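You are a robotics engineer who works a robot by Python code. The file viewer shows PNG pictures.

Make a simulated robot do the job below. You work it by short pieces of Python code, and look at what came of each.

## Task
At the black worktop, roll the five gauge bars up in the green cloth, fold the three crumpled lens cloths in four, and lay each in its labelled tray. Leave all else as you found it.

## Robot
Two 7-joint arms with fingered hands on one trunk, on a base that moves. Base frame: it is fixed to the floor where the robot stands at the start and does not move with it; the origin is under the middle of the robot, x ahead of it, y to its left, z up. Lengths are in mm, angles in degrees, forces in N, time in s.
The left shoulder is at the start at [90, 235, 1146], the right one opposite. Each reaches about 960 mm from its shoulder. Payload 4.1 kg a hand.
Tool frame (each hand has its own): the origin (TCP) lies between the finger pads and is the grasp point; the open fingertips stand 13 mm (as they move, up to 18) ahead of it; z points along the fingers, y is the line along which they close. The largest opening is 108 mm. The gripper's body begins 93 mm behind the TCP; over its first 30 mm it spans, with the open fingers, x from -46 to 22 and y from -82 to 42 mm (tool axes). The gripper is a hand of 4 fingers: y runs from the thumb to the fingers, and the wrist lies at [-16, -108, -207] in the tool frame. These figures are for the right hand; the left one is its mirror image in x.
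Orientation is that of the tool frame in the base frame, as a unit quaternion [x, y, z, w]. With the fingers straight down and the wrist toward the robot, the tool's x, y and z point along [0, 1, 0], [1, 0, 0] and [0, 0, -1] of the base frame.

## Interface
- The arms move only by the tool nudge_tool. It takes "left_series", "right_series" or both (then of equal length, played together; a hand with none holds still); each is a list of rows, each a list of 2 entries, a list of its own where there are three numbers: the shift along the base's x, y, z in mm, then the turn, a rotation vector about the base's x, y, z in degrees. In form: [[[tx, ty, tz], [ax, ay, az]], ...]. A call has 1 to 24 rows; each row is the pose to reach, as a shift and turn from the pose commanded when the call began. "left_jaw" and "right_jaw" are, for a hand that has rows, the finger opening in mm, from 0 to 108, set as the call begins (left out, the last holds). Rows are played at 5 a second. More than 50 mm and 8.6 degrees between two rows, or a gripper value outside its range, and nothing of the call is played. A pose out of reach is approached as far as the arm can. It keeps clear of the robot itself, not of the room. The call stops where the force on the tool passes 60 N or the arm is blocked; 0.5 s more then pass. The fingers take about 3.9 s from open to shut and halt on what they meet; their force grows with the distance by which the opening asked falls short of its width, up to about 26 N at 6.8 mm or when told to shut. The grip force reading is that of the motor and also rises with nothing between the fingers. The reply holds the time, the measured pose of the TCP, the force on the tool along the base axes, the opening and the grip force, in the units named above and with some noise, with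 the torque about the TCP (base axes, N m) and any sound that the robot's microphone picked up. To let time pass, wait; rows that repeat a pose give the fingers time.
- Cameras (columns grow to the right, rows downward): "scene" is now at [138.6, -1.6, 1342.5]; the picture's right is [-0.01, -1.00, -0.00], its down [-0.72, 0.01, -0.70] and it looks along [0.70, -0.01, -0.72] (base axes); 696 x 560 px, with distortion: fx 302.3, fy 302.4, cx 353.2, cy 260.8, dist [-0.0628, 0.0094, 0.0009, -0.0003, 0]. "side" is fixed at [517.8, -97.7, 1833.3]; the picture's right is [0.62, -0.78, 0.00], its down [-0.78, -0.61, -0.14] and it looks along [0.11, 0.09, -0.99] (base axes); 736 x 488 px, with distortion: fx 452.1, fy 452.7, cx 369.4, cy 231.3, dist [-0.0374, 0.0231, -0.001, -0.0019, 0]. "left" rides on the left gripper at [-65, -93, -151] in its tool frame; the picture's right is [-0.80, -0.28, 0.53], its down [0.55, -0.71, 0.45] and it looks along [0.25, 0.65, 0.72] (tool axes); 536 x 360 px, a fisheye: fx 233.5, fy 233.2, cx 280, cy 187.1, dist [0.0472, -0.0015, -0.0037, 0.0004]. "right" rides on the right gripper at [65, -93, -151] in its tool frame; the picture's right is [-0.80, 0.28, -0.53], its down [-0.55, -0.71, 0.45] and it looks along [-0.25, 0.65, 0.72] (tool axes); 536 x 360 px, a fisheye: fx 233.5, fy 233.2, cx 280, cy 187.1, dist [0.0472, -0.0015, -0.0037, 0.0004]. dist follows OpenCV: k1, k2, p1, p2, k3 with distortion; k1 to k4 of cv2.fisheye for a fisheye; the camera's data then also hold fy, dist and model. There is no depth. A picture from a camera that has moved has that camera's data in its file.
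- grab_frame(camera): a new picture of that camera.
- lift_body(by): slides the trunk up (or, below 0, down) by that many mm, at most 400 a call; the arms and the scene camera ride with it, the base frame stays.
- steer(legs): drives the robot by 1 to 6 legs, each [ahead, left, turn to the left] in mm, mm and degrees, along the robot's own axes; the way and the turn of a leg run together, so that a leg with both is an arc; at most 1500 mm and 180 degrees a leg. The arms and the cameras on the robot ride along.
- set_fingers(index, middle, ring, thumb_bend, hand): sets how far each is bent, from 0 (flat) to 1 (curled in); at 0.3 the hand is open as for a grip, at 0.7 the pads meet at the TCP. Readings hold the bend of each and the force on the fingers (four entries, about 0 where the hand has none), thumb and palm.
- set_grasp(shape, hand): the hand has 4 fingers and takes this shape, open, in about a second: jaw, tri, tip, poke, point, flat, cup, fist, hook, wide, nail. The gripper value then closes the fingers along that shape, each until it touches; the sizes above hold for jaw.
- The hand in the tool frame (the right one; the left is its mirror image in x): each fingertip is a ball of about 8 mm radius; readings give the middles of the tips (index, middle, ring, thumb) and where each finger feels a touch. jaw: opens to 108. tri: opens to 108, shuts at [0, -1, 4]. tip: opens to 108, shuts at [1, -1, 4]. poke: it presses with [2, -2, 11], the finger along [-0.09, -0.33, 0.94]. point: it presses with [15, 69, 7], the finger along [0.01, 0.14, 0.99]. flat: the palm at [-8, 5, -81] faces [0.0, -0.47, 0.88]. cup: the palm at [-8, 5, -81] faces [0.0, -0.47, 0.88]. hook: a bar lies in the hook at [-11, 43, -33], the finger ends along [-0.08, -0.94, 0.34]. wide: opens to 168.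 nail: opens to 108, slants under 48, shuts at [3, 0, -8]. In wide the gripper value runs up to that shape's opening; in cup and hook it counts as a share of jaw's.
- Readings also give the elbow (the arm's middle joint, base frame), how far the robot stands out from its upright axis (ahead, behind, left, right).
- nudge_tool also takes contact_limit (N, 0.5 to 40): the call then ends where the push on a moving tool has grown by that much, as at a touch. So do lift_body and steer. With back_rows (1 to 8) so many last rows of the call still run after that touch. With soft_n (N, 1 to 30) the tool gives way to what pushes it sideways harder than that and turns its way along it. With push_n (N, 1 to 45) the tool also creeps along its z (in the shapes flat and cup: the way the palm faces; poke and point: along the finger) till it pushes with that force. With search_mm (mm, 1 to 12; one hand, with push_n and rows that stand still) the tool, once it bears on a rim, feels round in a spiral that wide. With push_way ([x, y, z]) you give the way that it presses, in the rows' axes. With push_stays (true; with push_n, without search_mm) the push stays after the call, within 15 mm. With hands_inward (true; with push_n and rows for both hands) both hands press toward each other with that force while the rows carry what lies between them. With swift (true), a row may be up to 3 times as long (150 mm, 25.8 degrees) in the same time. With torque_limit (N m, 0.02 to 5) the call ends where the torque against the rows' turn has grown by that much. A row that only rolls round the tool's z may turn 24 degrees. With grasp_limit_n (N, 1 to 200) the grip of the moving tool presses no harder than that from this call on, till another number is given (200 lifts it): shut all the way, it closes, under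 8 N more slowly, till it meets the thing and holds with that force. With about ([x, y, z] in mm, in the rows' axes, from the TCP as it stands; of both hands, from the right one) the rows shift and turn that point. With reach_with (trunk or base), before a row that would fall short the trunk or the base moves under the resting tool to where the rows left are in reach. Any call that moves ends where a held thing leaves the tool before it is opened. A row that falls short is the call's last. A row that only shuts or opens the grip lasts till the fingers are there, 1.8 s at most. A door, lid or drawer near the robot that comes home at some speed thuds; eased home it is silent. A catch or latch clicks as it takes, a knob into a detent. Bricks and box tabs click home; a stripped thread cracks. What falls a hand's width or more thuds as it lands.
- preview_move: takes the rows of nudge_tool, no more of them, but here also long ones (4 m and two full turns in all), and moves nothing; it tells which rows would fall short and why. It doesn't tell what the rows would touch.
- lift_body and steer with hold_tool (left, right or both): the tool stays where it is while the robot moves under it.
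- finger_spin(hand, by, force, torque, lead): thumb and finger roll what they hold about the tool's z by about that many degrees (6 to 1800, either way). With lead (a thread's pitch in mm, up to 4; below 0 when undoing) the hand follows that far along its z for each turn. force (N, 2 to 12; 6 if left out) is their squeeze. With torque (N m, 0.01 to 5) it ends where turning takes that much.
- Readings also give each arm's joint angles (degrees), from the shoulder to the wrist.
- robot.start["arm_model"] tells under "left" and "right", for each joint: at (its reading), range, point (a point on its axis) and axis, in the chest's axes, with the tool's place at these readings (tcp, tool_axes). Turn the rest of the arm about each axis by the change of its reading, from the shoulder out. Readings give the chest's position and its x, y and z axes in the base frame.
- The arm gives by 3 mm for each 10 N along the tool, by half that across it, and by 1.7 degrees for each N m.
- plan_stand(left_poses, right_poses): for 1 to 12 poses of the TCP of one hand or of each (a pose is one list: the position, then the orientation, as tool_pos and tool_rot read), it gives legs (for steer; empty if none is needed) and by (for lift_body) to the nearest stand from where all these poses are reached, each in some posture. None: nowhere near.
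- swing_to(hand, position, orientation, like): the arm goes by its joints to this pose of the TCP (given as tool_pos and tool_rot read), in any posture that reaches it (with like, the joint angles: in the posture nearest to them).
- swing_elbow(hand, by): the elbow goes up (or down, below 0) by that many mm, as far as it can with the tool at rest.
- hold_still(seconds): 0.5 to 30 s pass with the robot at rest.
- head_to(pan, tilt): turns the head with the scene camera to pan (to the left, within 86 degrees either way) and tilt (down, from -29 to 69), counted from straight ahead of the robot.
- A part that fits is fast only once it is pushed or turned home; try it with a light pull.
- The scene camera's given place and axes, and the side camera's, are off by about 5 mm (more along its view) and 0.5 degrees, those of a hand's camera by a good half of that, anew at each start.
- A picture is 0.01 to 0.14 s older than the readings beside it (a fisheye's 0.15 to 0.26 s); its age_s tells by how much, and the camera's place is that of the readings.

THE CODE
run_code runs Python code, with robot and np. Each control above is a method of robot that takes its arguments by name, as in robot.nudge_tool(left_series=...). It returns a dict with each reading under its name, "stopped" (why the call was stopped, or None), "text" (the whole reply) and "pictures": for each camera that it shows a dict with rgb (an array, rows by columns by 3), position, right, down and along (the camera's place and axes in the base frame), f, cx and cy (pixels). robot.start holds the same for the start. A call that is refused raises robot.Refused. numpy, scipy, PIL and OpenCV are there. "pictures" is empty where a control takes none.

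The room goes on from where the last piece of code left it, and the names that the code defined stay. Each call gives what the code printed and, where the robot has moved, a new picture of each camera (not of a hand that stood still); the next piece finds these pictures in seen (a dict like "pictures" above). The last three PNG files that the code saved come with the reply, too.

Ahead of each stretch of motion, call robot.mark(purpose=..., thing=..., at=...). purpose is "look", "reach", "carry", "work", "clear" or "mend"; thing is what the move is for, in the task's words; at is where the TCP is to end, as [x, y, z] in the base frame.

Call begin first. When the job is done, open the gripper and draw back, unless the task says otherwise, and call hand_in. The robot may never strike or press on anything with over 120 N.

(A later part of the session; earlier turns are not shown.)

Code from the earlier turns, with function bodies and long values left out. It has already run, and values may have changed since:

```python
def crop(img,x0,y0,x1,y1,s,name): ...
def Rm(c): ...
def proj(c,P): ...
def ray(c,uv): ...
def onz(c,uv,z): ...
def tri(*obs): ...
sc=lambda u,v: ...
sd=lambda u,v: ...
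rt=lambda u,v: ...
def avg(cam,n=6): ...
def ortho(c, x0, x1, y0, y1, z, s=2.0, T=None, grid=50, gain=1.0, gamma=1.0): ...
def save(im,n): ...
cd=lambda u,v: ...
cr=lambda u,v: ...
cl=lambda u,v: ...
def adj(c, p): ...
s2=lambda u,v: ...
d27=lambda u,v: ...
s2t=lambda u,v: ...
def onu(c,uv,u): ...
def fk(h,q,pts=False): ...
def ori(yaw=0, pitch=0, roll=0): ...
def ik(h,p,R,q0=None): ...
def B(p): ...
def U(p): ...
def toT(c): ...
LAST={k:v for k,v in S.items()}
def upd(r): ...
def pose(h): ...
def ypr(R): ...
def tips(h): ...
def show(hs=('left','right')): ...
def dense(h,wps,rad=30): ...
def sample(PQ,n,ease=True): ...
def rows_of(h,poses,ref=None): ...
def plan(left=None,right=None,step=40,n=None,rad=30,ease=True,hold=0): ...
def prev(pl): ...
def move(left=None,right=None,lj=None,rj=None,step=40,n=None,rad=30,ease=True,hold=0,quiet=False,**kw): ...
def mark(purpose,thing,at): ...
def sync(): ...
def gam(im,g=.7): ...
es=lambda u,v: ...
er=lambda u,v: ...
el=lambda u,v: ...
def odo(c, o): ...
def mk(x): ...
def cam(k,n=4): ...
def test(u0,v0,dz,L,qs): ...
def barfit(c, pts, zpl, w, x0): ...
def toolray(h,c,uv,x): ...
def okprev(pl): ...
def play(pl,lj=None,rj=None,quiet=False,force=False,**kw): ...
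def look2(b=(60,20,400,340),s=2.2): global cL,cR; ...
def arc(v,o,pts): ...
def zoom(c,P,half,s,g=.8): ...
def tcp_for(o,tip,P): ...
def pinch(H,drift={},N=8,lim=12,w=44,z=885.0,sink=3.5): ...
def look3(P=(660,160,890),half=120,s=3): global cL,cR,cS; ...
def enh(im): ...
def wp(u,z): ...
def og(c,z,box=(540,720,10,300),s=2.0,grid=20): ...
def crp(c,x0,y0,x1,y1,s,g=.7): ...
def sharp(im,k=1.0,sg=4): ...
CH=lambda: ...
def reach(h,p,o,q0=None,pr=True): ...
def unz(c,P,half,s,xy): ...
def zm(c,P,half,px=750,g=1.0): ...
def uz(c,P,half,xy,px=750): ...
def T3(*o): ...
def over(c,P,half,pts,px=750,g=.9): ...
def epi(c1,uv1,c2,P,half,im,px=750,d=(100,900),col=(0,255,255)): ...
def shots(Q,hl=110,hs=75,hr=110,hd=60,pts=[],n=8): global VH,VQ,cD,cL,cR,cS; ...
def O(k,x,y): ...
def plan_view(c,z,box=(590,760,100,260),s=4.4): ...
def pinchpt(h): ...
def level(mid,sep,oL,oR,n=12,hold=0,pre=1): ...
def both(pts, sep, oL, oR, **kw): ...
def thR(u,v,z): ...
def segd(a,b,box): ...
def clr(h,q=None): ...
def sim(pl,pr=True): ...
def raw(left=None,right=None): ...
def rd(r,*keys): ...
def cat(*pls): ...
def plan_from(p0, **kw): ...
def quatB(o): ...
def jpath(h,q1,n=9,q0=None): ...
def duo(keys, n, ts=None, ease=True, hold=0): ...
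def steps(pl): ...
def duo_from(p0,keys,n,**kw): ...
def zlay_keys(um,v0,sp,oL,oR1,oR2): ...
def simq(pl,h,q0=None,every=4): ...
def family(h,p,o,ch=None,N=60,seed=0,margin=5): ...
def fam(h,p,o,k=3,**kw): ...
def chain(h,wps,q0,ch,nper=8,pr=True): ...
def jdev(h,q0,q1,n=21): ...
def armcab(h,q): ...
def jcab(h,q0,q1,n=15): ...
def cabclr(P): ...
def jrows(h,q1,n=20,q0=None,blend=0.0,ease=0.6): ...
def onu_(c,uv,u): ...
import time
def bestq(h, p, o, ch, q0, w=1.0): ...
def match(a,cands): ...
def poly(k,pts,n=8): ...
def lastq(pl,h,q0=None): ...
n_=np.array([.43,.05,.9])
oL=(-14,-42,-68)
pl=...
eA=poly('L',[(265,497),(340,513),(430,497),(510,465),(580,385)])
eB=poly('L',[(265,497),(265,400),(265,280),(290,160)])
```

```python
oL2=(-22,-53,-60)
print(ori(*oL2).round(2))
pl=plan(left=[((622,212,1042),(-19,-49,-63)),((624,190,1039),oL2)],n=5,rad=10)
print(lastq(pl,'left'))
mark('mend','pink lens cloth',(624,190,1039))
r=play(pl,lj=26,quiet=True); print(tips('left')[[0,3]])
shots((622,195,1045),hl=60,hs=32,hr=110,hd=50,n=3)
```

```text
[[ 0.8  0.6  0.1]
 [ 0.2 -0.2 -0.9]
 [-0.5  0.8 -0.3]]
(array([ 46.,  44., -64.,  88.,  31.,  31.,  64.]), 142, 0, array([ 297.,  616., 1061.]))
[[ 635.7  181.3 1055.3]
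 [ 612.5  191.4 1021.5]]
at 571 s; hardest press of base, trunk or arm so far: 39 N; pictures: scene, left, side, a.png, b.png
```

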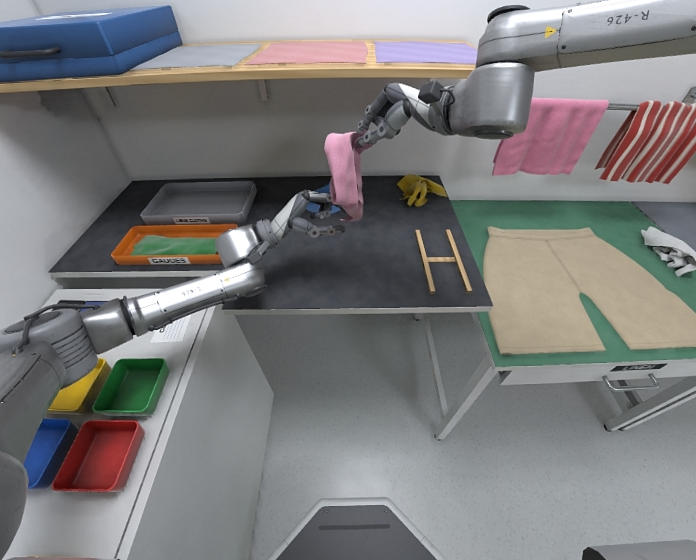

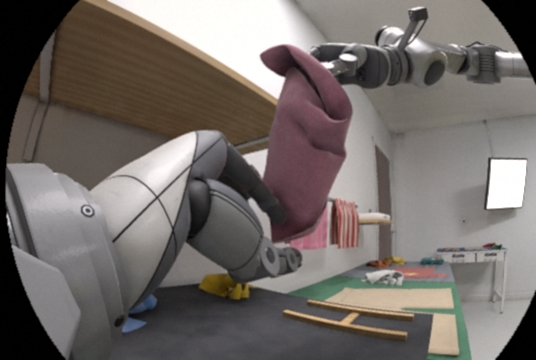

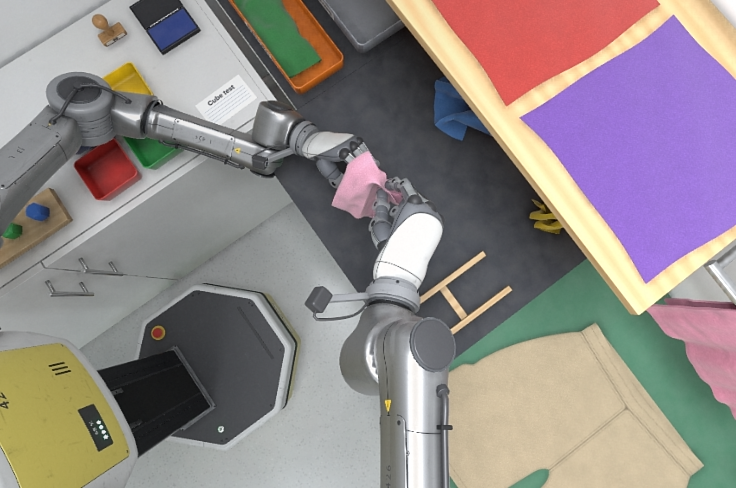

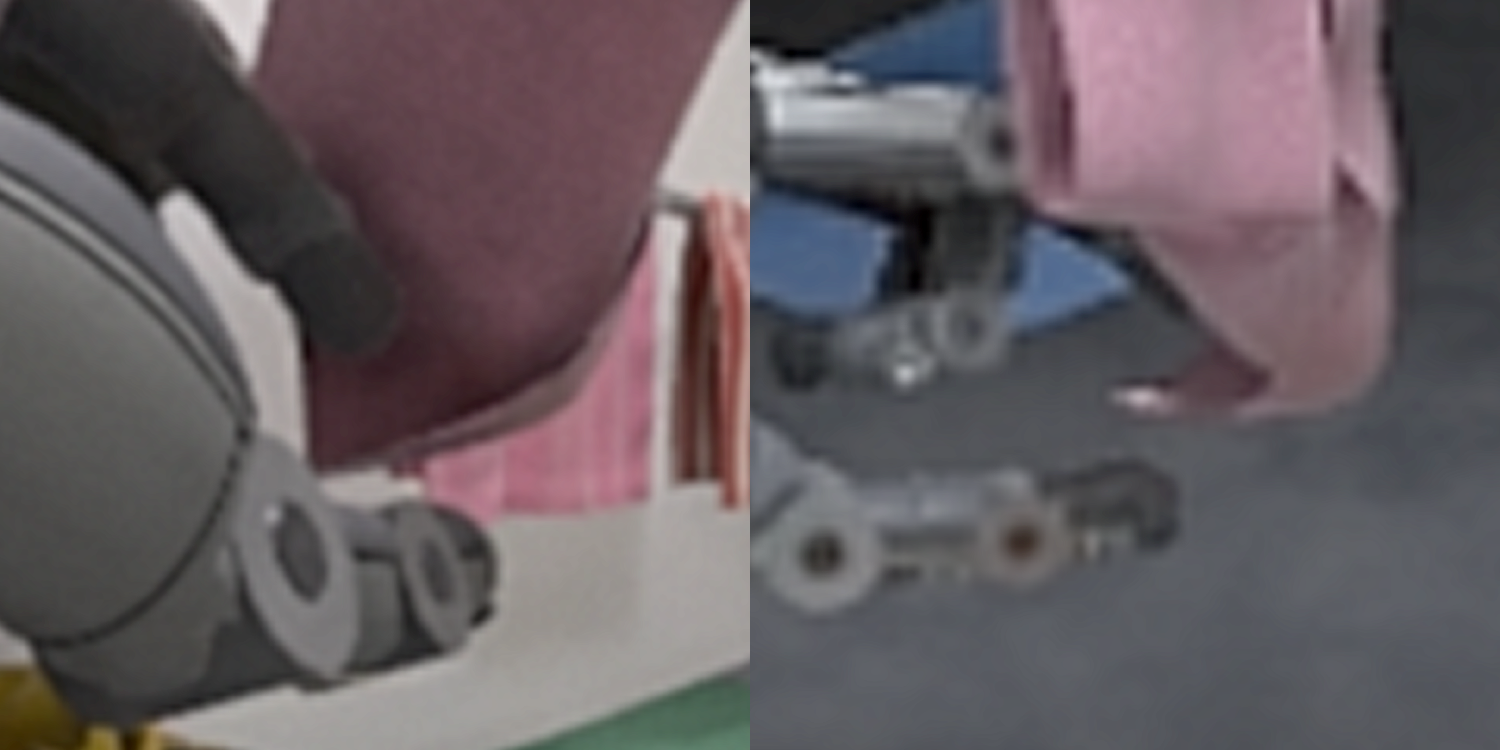

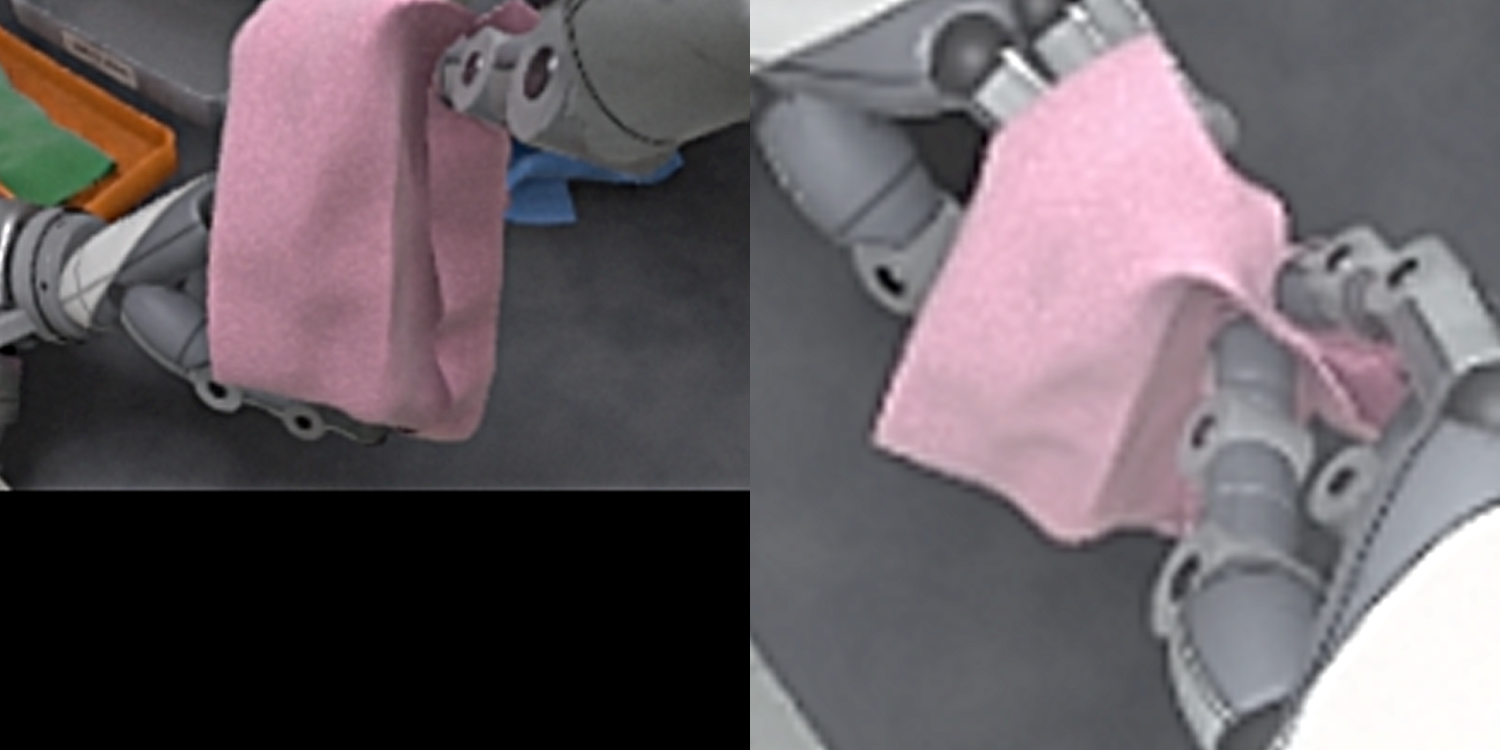

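```python
tip=T3(O('S',1110,397),O('L',312,470))
P0=np.array([624,190,1039.]); P1=np.array([627,180,1041.])
pl=raw(left=[(P0+(P1-P0)*f_,oL2) for f_ in (.2,.45,.7,.9,1,1,1)])
r=play(pl,lj=0,grasp_limit_n=12)
shots((622,190,1045),hl=60,hs=32,hr=110,hd=50,n=3)
```

```text
[ 630.1  198.1 1032.9] [0.7 0.7]
left joints allow a turn about the tool's z of: [360.0, -220.0]|hardest press of base, trunk or arm so far: 39 N
left p [ 627.3  180.3 1042.2] ypr [-21.7 -53.2 -60.2] F [-2.8  4.3 -1. ] w 0.0 g 12.3 ff [0.0, 0.0, 0.0, 0.1, 0.0, 0.0] q [ 47  42 -64  88  30  30  64] elb [ 297.  610. 1059.]
at 573 s; hardest press of base, trunk or arm so far: 39 N; pictures: scene, left, side, a.png, b.png
```

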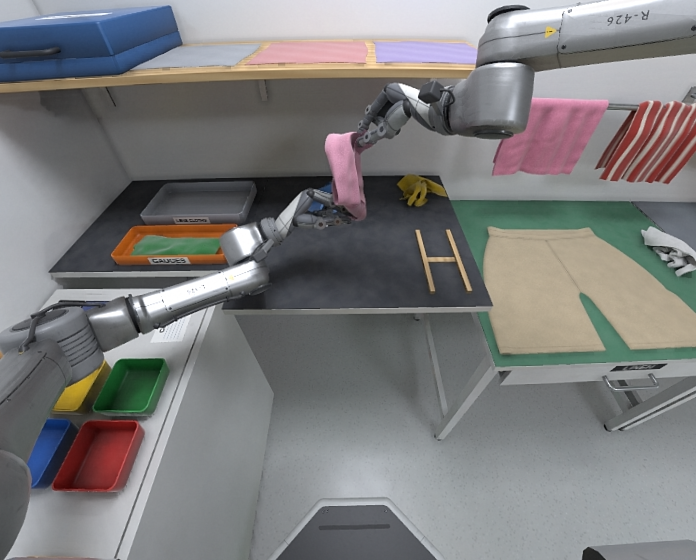

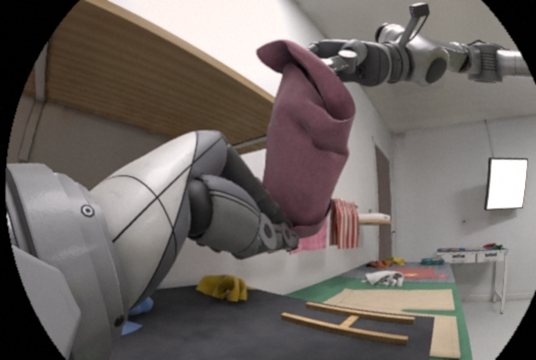

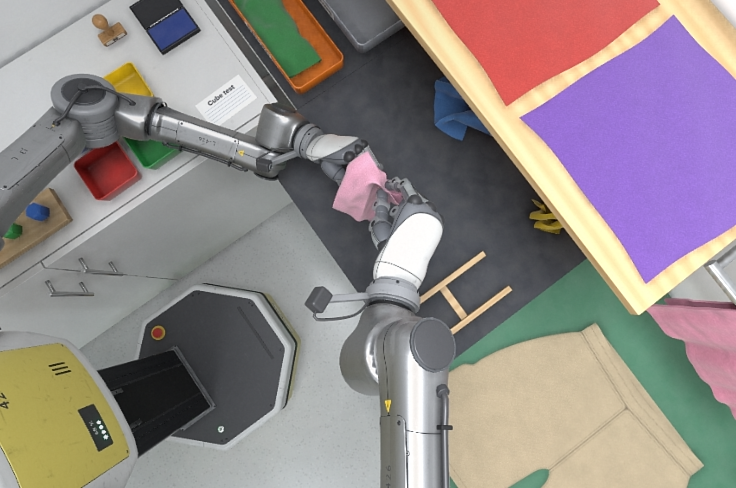

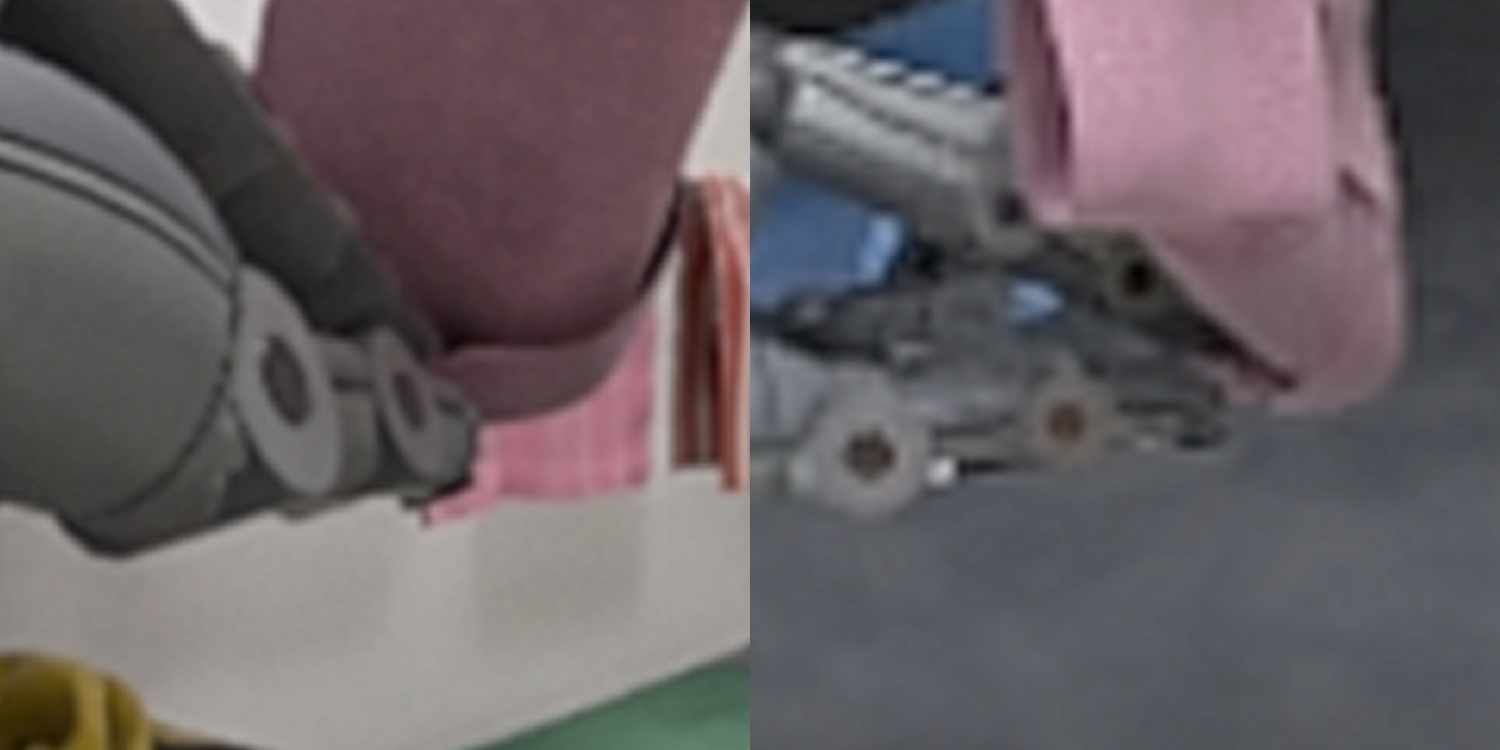

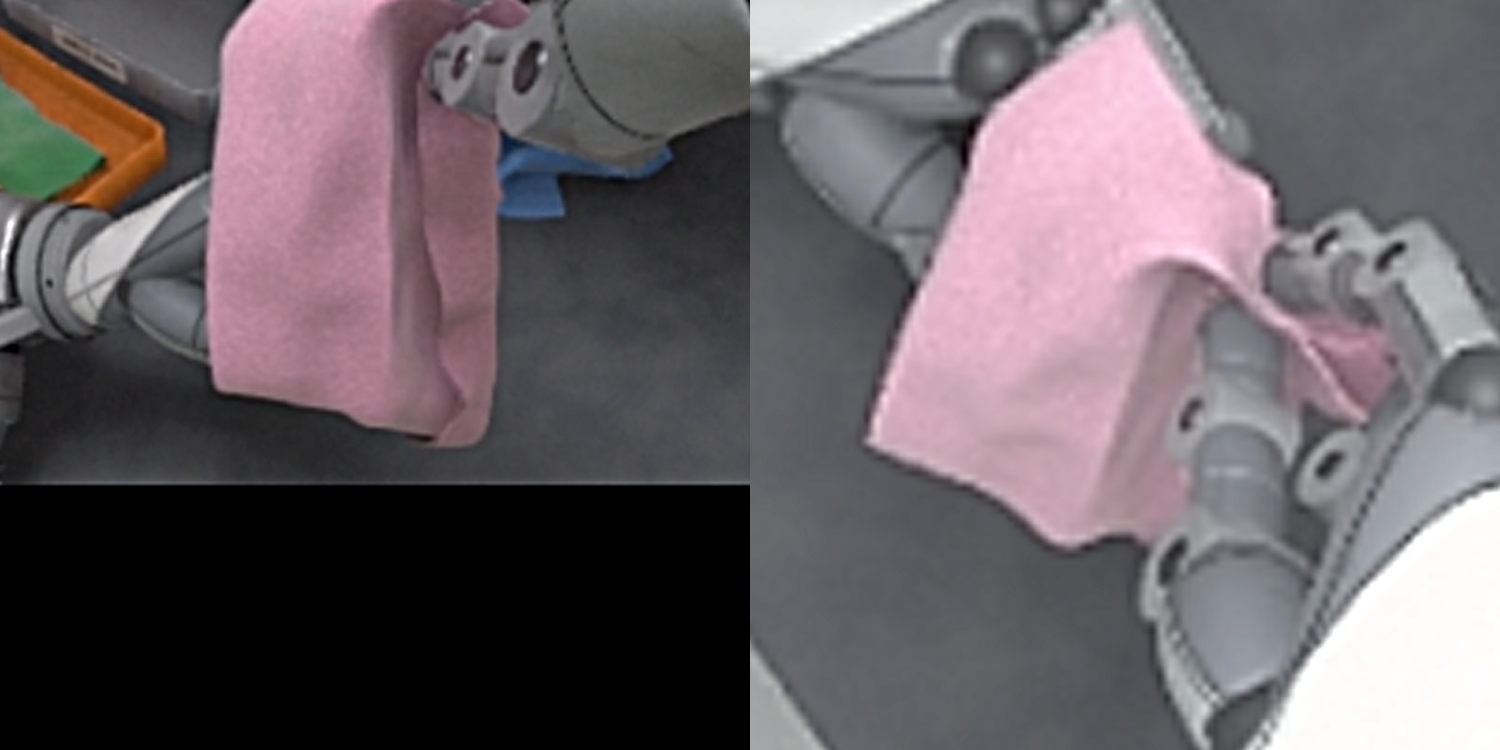

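```python
pl=plan(left=[((628,245,1075),(-15,-42,-55)),((630,270,1150),(-5,-25,-42))],right=[((625,125,1175),(8,-20,45)),((625,105,1125),(5,-15,55))],n=9)
print(lastq(pl,'left'),lastq(pl,'right')); steps(pl)
print([round(np.linalg.norm(a[0]-b[0])) for a,b in zip(pl['left'],pl['right'])])
mark('mend','pink lens cloth',(630,270,1150))
r=play(pl)
shots((628,200,1090),hl=110,hs=75,hr=130,hd=75,n=4)
```

```text
(array([ 49.,  59., -46., 119.,  34., -36.,  84.]), 145, 0, array([ 275.,  686., 1141.])) (array([  90.,   66.,  -94.,   99., -131.,    0.,  -72.]), 1000000000, 0, array([ 314., -318., 1335.]))
left max step 28 deg 6.0
right max step 16 deg 2.8
[176, 164, 157, 153, 147, 148, 154, 163, 167]
left joints allow a turn about the tool's z of: [360.0, -120.0]|right joints allow a turn about the tool's z of: [30.0, -150.0]|hardest press of base, trunk or arm so far: 39 N
left p [ 629.6  270.9 1150.8] ypr [ -4.9 -25.1 -41.9] F [-3.   1.1  0.1] w 0.0 g 11.6 ff [0.0, 0.1, 0.0, 0.0, 0.0, 0.1] q [ 49  58 -45 120  34 -37  84] elb [ 271.  685. 1137.]
right p [ 625.1  104.5 1122.9] ypr [  5.2 -14.8  55.1] F [-0.7  1.6 -0.2] w 5.5 g 11.9 ff [0.0, 0.0, 0.1, 0.0, 0.1, 0.0] q [  90   67  -93  100 -131    1  -72] elb [ 312. -322. 1334.]
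at 575 s; hardest press of base, trunk or arm so far: 39 N; pictures: scene, right, left, side, a.png, b.png
```

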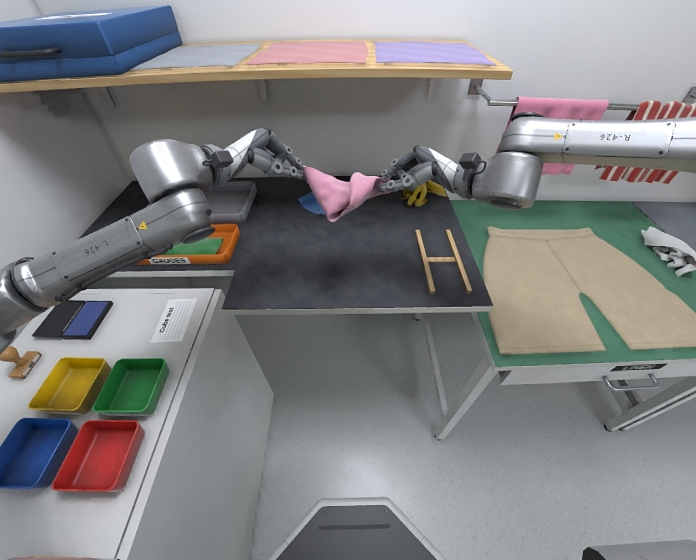

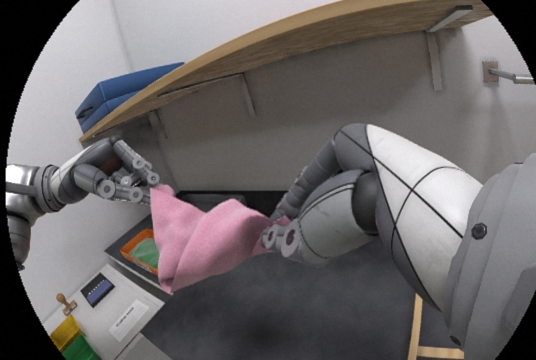

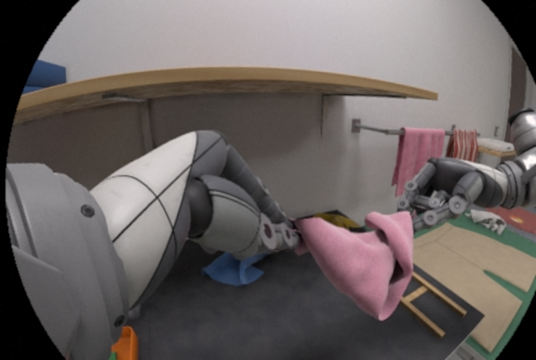

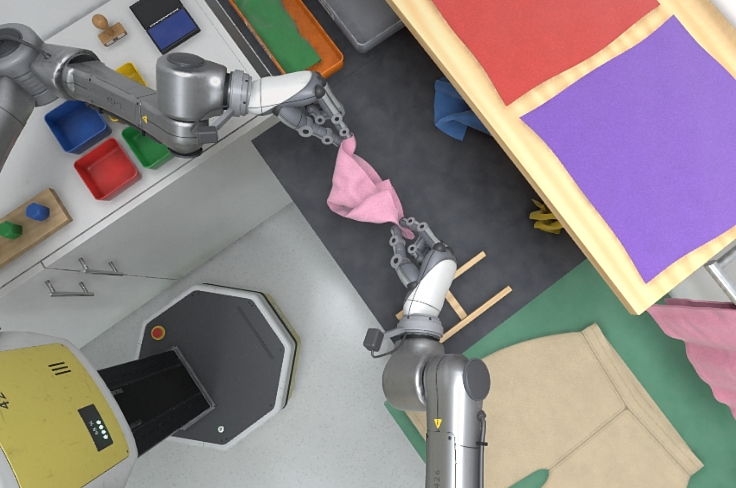

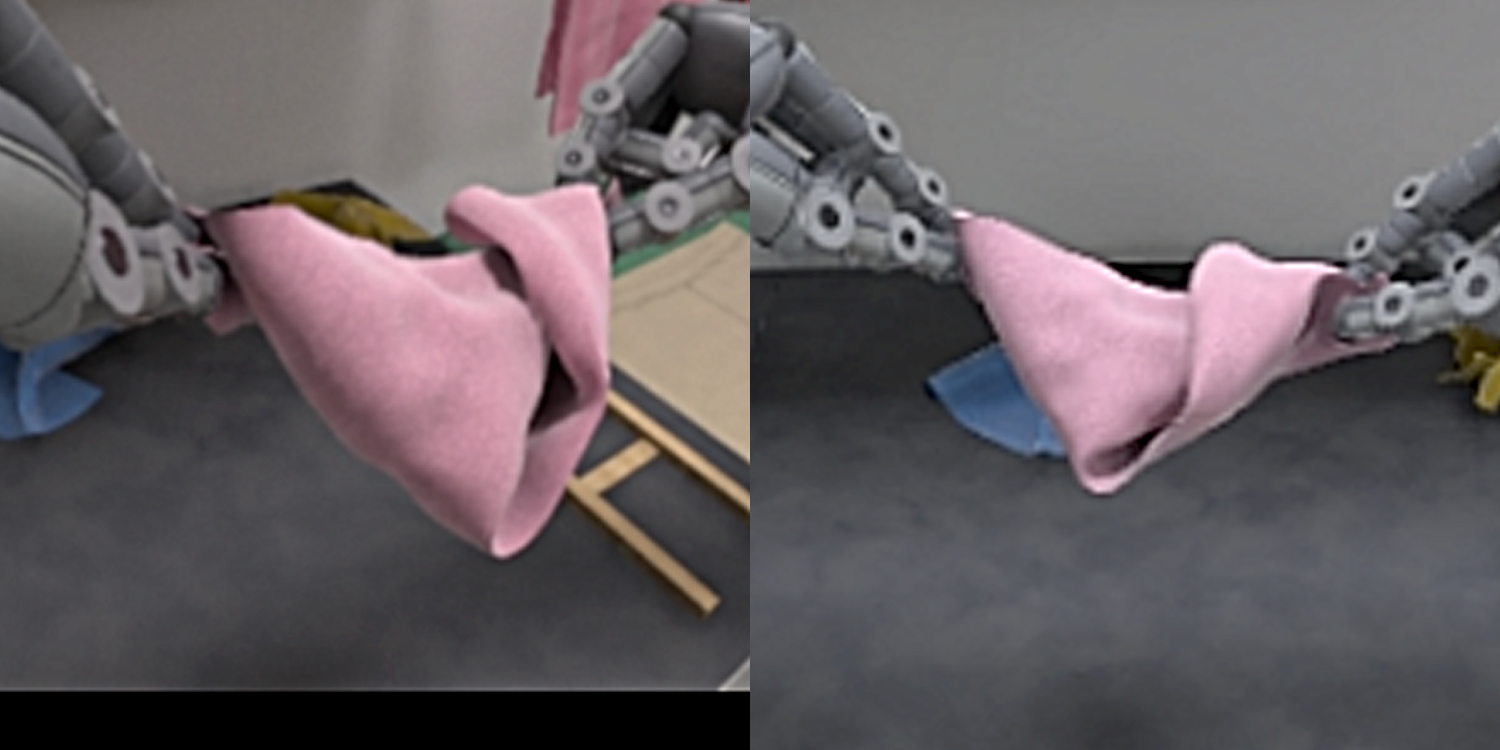

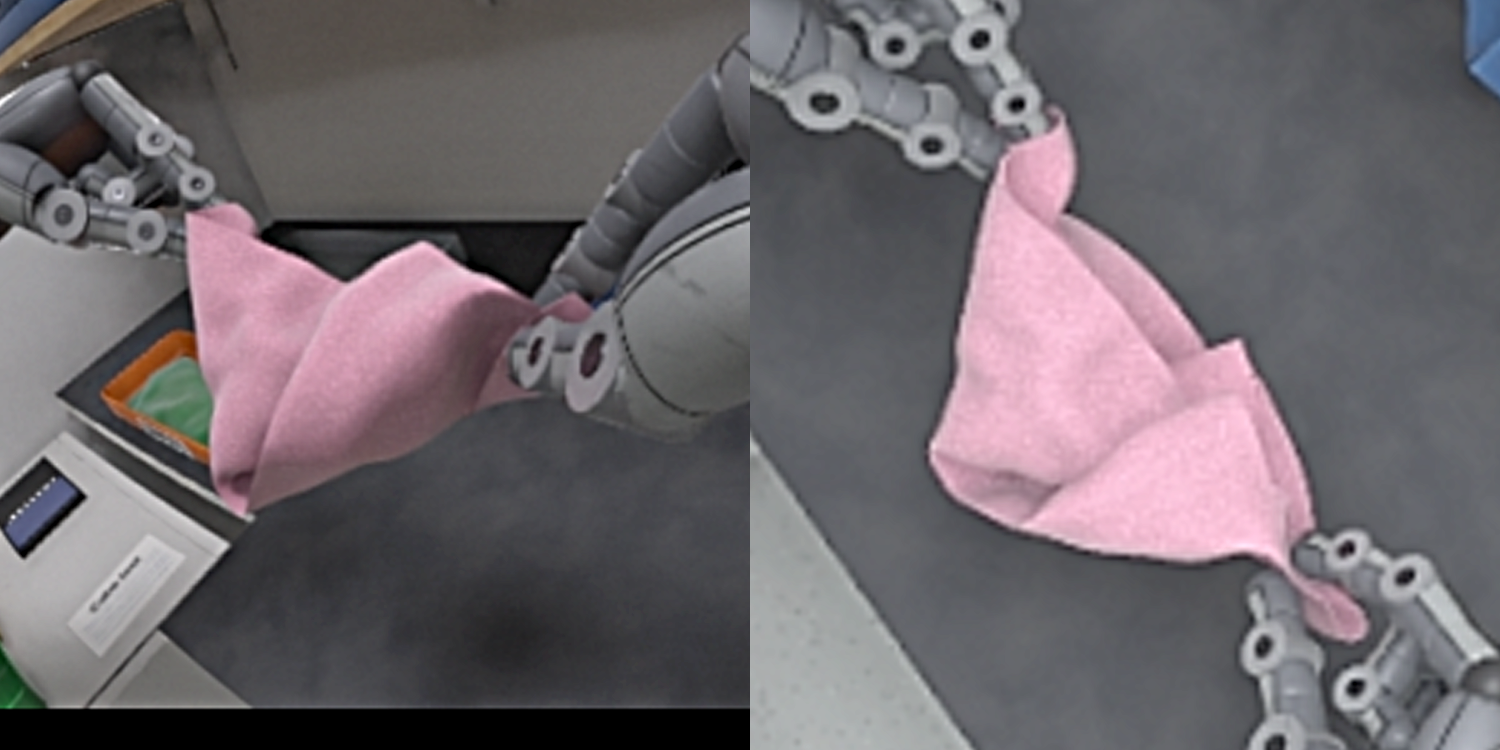

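```python
p1=plan(left=[((631,262,1160),(-4,-24,-41))],right=[((625,98,1122),(5,-15,56))],n=4,ease=False)
p2=plan_from(p1,left=[((635,225,1218),(0,-10,-32))],right=[((625,50,1090),(3,-10,66)),((625,45,1020),(0,-5,76))],n=8)
pl=cat(p1,p2); print(lastq(pl,'left'),lastq(pl,'right')); steps(pl); sim(pl)
mark('mend','pink lens cloth',(635,225,1218))
r=play(pl,rj=32)
time.sleep(3)
shots((632,215,1060),hl=150,hs=85,hr=140,hd=70,n=6)
```

```text
(array([ 72.,  54., -51., 117.,  53., -65.,  88.]), 228, 0, array([ 348.,  628., 1236.])) (array([  70.,   64.,  -91.,   86., -128.,  -24.,  -68.]), 1000000000, 0, array([ 305., -339., 1232.]))
left max step 11 deg 3.0
right max step 22 deg 3.8
left min shelf clearance of arm axis 150 ik err 0 end q [ 72  54 -51 117  53 -65  88] elbow [ 348.  628. 1236.] lowest elbow 1138
right min shelf clearance of arm axis 214 ik err 0 end q [  70   64  -91   86 -128  -24  -68] elbow [ 305. -339. 1232.] lowest elbow 1232
left joints allow a turn about the tool's z of: [220.0, -110.0]|right joints allow a turn about the tool's z of: [180.0, -120.0]|hardest press of base, trunk or arm so far: 39 N
left p [ 635.3  225.8 1218.7] ypr [ -0.  -10.1 -31.8] F [0.6 2.7 1.2] w 0.0 g 11.5 ff [0.1, 0.0, 0.0, 0.1, 0.0, 0.0] q [ 72  54 -50 117  53 -66  88] elb [ 345.  629. 1237.]
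right p [ 625.1   45.1 1017.6] ypr [-0.2 -5.  76.1] F [-0.1  1.4 -0.7] w 32.8 g 0.0 ff [0.1, 0.0, 0.0, 0.0, 0.0, 0.0] q [  69   65  -90   88 -127  -23  -70] elb [ 301. -344. 1228.]
at 581 s; hardest press of base, trunk or arm so far: 39 N; pictures: scene, right, left, side, a.png, b.png
```

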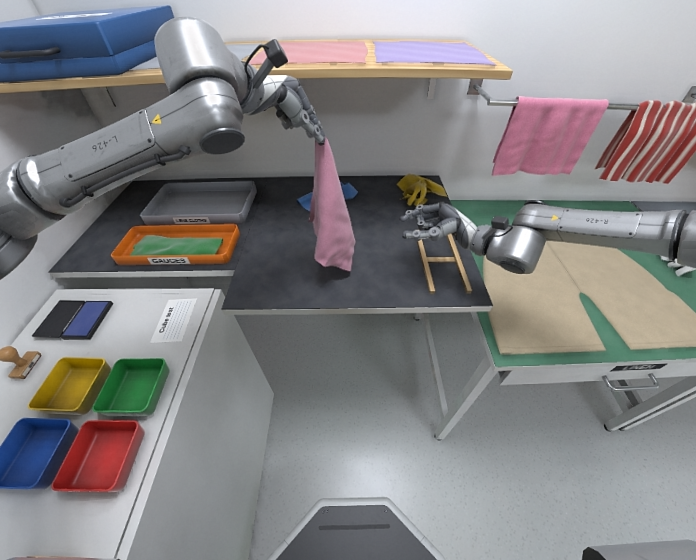

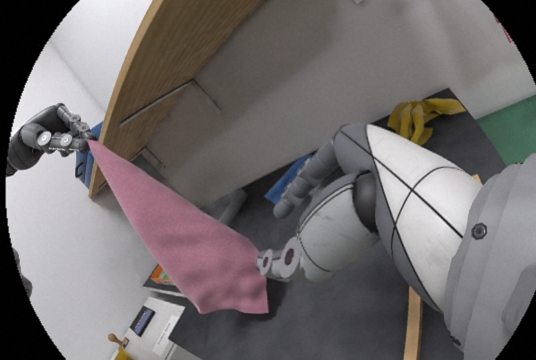

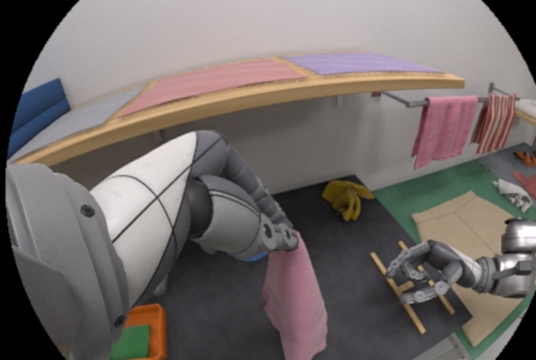

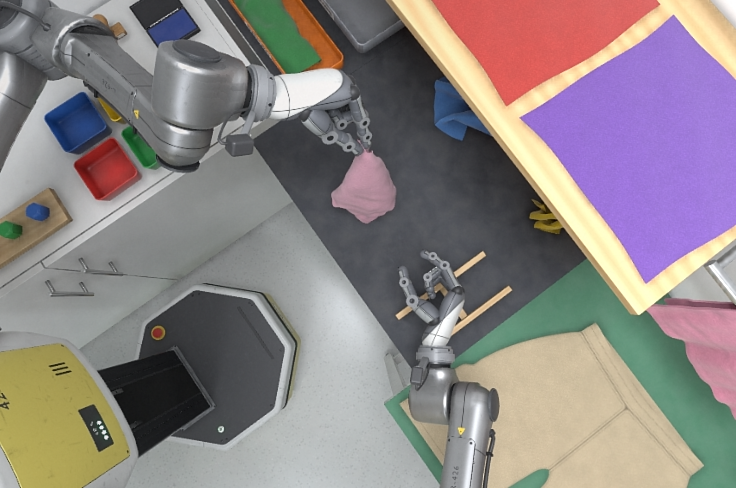

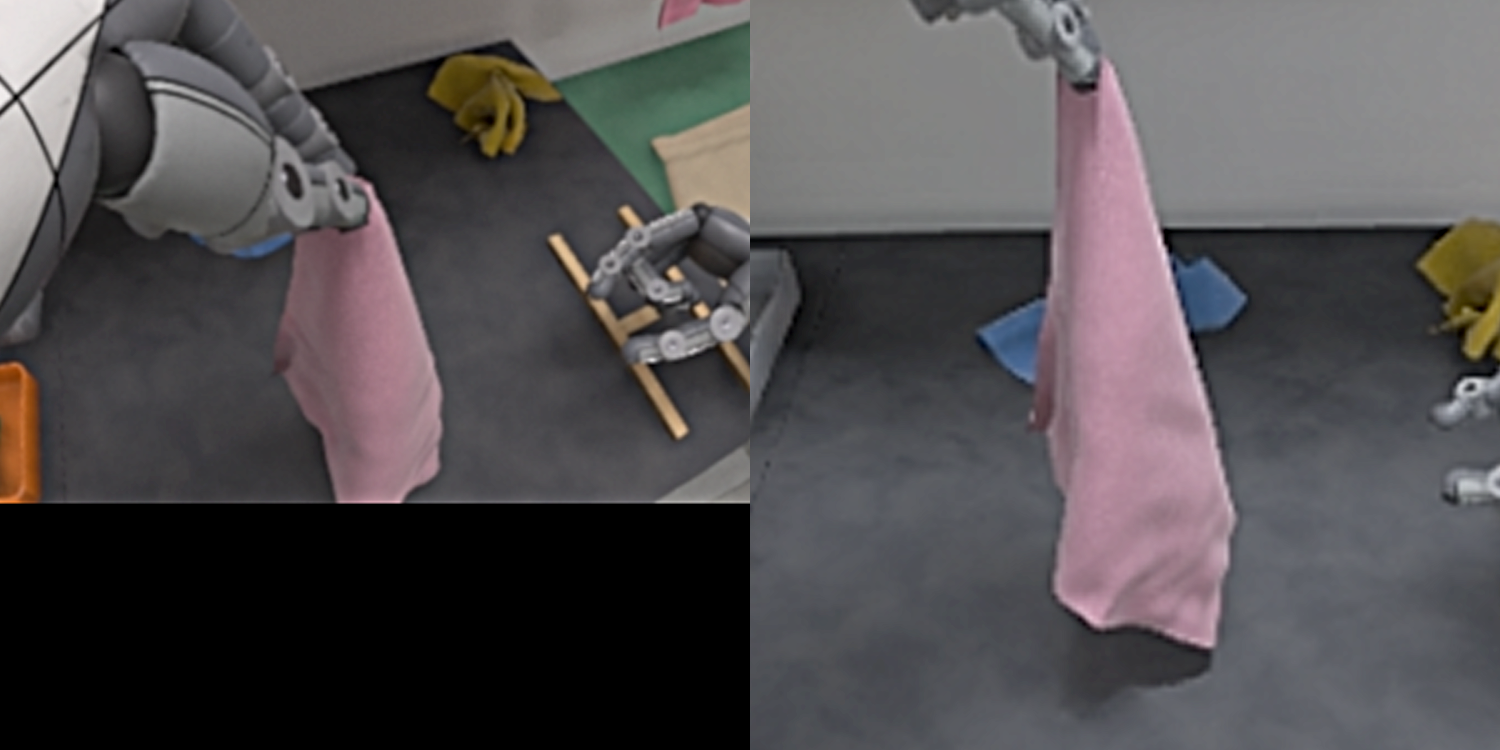

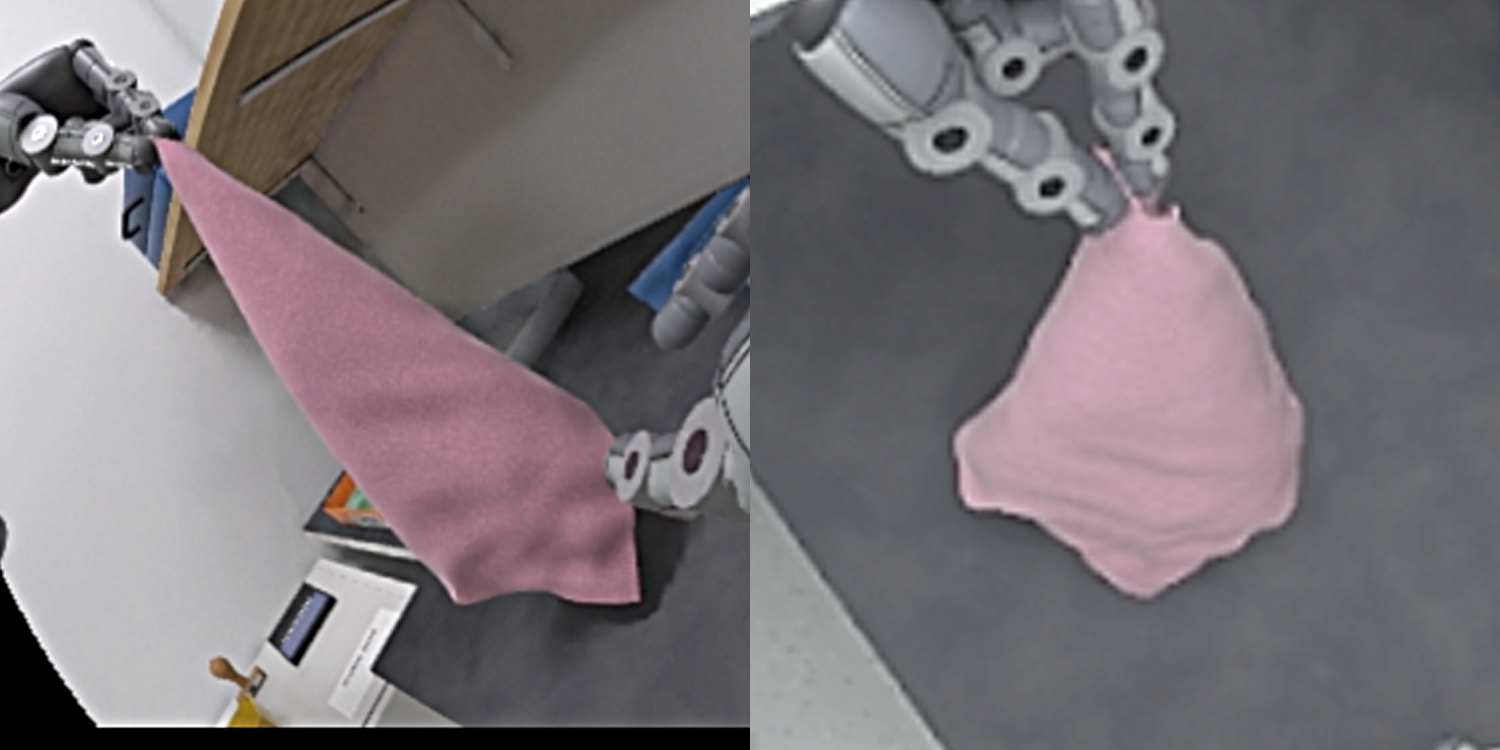

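```python
T3(O('S',1032,428),O('L',277,372))
print('diag');T3(O('S',1213,648),O('R',638,600),O('D',1145,598))
print('left low');T3(O('S',1095,630),O('R',460,602),O('D',968,505))
print('right');T3(O('S',1235,520),O('L',441,400),O('D',1300,500))
shots((660,240,990),hl=50,hs=40,hr=70,hd=60,n=12)
```

```text
[681.2 270.2 990.6] [2.2 2.2]
diag
[609.2 174.4 887.8] [0.2 0.7 0.8]
left low
[569.4 234.  948. ] [1.8 1.7 2.4]
right
[661.5 161.7 934.5] [ 2.6 15.5 13.6]
at 581 s; hardest press of base, trunk or arm so far: 39 N; pictures: a.png, b.png
```

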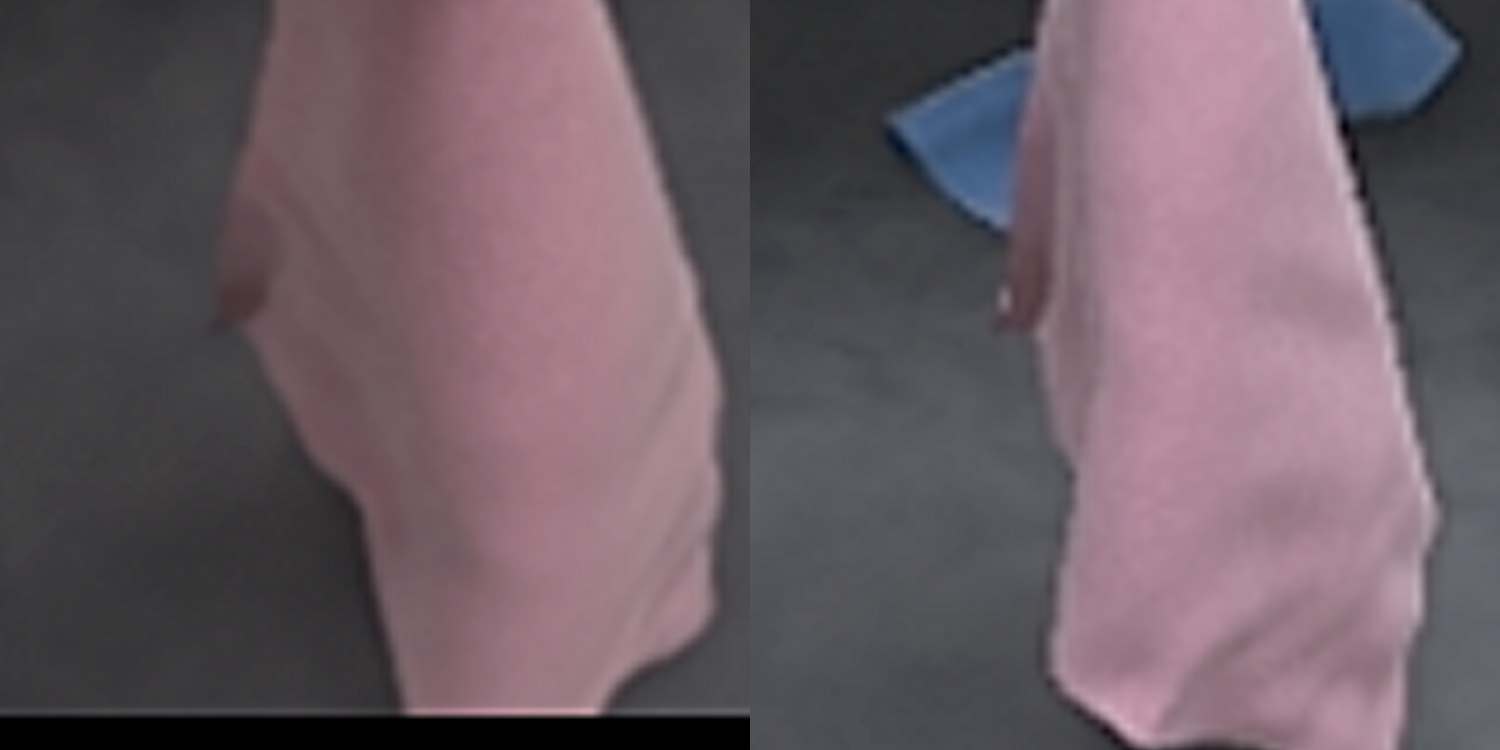

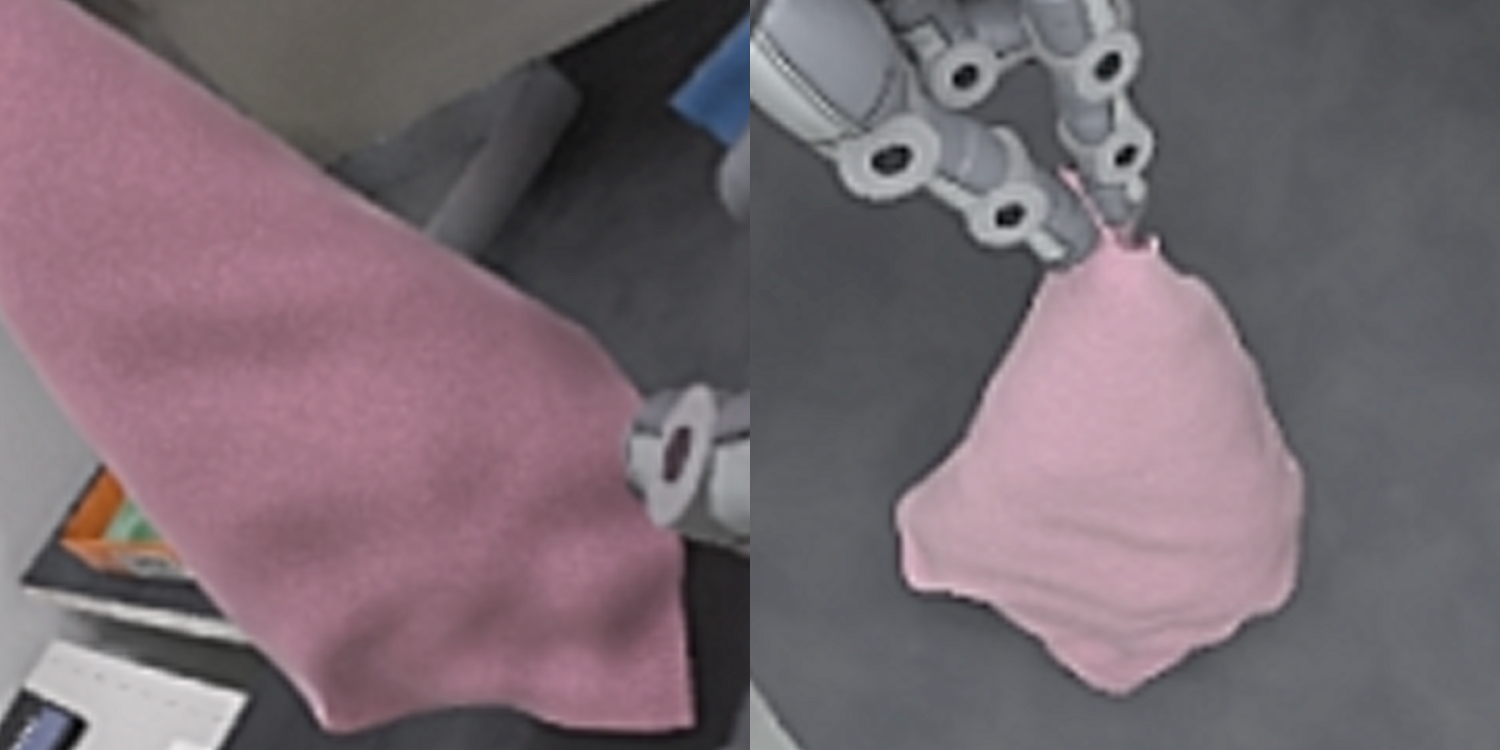

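```python
ch=CH(); qL=np.array(LAST['left_joint angles']); qR=np.array(LAST['right_joint angles'])
print('L')
q3=chain('left',[((625,235,1218),(-45,-14,-26)),((612,240,1218),(-95,-16,-20)),((540,240,1150),(-80,-10,-8)),((490,150,1125),(-70,-5,5)),((490,215,1070),(-70,-8,5)),((490,345,964),(-70,-8,5)),((490,260,950),(-70,5,5)),((490,191,888),(-70,18,5))],qL,ch)
print('R')
q2=chain('right',[((660,170,1000),(0,-5,76)),((690,160,1060),(35,-25,50)),((700,150,1125),(68,-42,12)),((700,345,964),(70,-30,12)),((700,191,888),(74,-15,12))],qR,ch)
pl=plan(left=[((625,235,1218),(-45,-14,-26)),((612,240,1218),(-95,-16,-20))],n=16); sim(pl); steps(pl)
```

```text
L
    (625, 235, 1218) (-45, -14, -26) err 0 [ 72.  52. -40.  98. 101. -60.  18.] elb [ 352.  621. 1236.] wr [ 595.  414. 1365.]
    (612, 240, 1218) (-95, -16, -20) err 0 [  82.   34.  -32.   59.  122. -101.  -36.] elb [ 408.  503. 1258.] wr [ 711.  388. 1370.]
    (540, 240, 1150) (-80, -10, -8) err 0 [ 65.  50. -35. 107. 105. -74. -11.] elb [ 348.  621. 1194.] wr [ 559.  387. 1331.]
    (490, 150, 1125) (-70, -5, 5) err 0 [ 68.  43. -48. 127.  71. -73.  22.] elb [ 374.  576. 1188.] wr [ 445.  268. 1322.]
    (490, 215, 1070) (-70, -8, 5) err 0 [ 56.  52. -46. 132.  69. -65.  14.] elb [ 319.  642. 1147.] wr [ 442.  342. 1261.]
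    (490, 345, 964) (-70, -8, 5) err 0 [ 37.  66. -43. 129.  74. -51.  -8.] elb [ 211.  726. 1131.] wr [ 442.  472. 1155.]
    (490, 260, 950) (-70, 5, 5) err 0 [ 50.  50. -54. 126.  63. -69.   8.] elb [ 301.  644. 1108.] wr [ 457.  344. 1166.]
    (490, 191, 888) (-70, 18, 5) err 0 [ 57.  35. -66. 114.  57. -79.  13.] elb [ 354.  546. 1086.] wr [ 475.  227. 1119.]
R
    (660, 170, 1000) (0, -5, 76) err 0 [  67.   47.  -83.   78. -124.  -14.  -77.] elb [ 357. -263. 1173.] wr [ 549.  -35. 1025.]
    (690, 160, 1060) (35, -25, 50) err 0 [  90.   41. -104.   58. -153.  -43.  -62.] elb [ 400. -187. 1289.] wr [ 665.  -64. 1124.]
    (700, 150, 1125) (68, -42, 12) err 0 [  94.   45.  -98.   61. -161.  -46.  -89.] elb [ 391. -200. 1325.] wr [ 675.  -70. 1201.]
    (700, 345, 964) (70, -30, 12) err 0 [  91.    8. -110.   27. -161.  -46.  -82.] elb [ 411.   22. 1226.] wr [ 689.  143. 1082.]
    (700, 191, 888) (74, -15, 12) err 0 [  87.   11. -126.   21. -161.  -60.  -81.] elb [ 414.  -15. 1200.] wr [ 714.   25. 1052.]
left min shelf clearance of arm axis 82 ik err 0 end q [  82   34  -32   59  122 -101  -36] elbow [ 408.  503. 1257.] lowest elbow 1230
left max step 2 deg 6.7
at 581 s; hardest press of base, trunk or arm so far: 39 N; pictures: none, as the robot has not moved
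```

```python
pl=plan(left=[((622,232,1218),(-45,-14,-24)),((602,240,1216),(-94,-17,-14))],right=[((635,60,1010),(0,-5,76)),((645,85,1002),(0,-5,76))],n=15); sim(pl); steps(pl)
mark('mend','pink lens cloth',(602,240,1216))
r=play(pl)
time.sleep(3)
shots((635,195,1000),hl=110,hs=45,hr=90,hd=60,n=8)
```

```text
left min shelf clearance of arm axis 110 ik err 0 end q [ 77  39 -32  72 121 -93 -34] elbow [ 396.  539. 1241.] lowest elbow 1230
right min shelf clearance of arm axis 299 ik err 0 end q [  68   57  -89   82 -127  -22  -70] elbow [ 329. -312. 1206.] lowest elbow 1206
left max step 3 deg 7.0
right max step 4 deg 0.0
left joints allow a turn about the tool's z of: [30.0, -200.0]|right joints allow a turn about the tool's z of: [160.0, -100.0]|hardest press of base, trunk or arm so far: 39 N
left p [ 602.5  240.2 1216.3] ypr [-93.9 -17.3 -13.9] F [0.4 2.8 1.4] w 0.0 g 12.6 ff [0.0, 0.0, 0.0, 0.0, 0.0, 0.1] q [ 79  41 -36  72 124 -90 -35] elb [ 390.  548. 1252.]
right p [645.2  84.8 999.8] ypr [-0.2 -5.  76.1] F [-1.   1.3 -0.7] w 32.8 g 0.0 ff [0.0, 0.0, 0.0, 0.0, 0.1, 0.0] q [  67   58  -86   83 -128  -20  -71] elb [ 323. -317. 1200.]
at 588 s; hardest press of base, trunk or arm so far: 39 N; pictures: scene, right, left, side, a.png, b.png
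```

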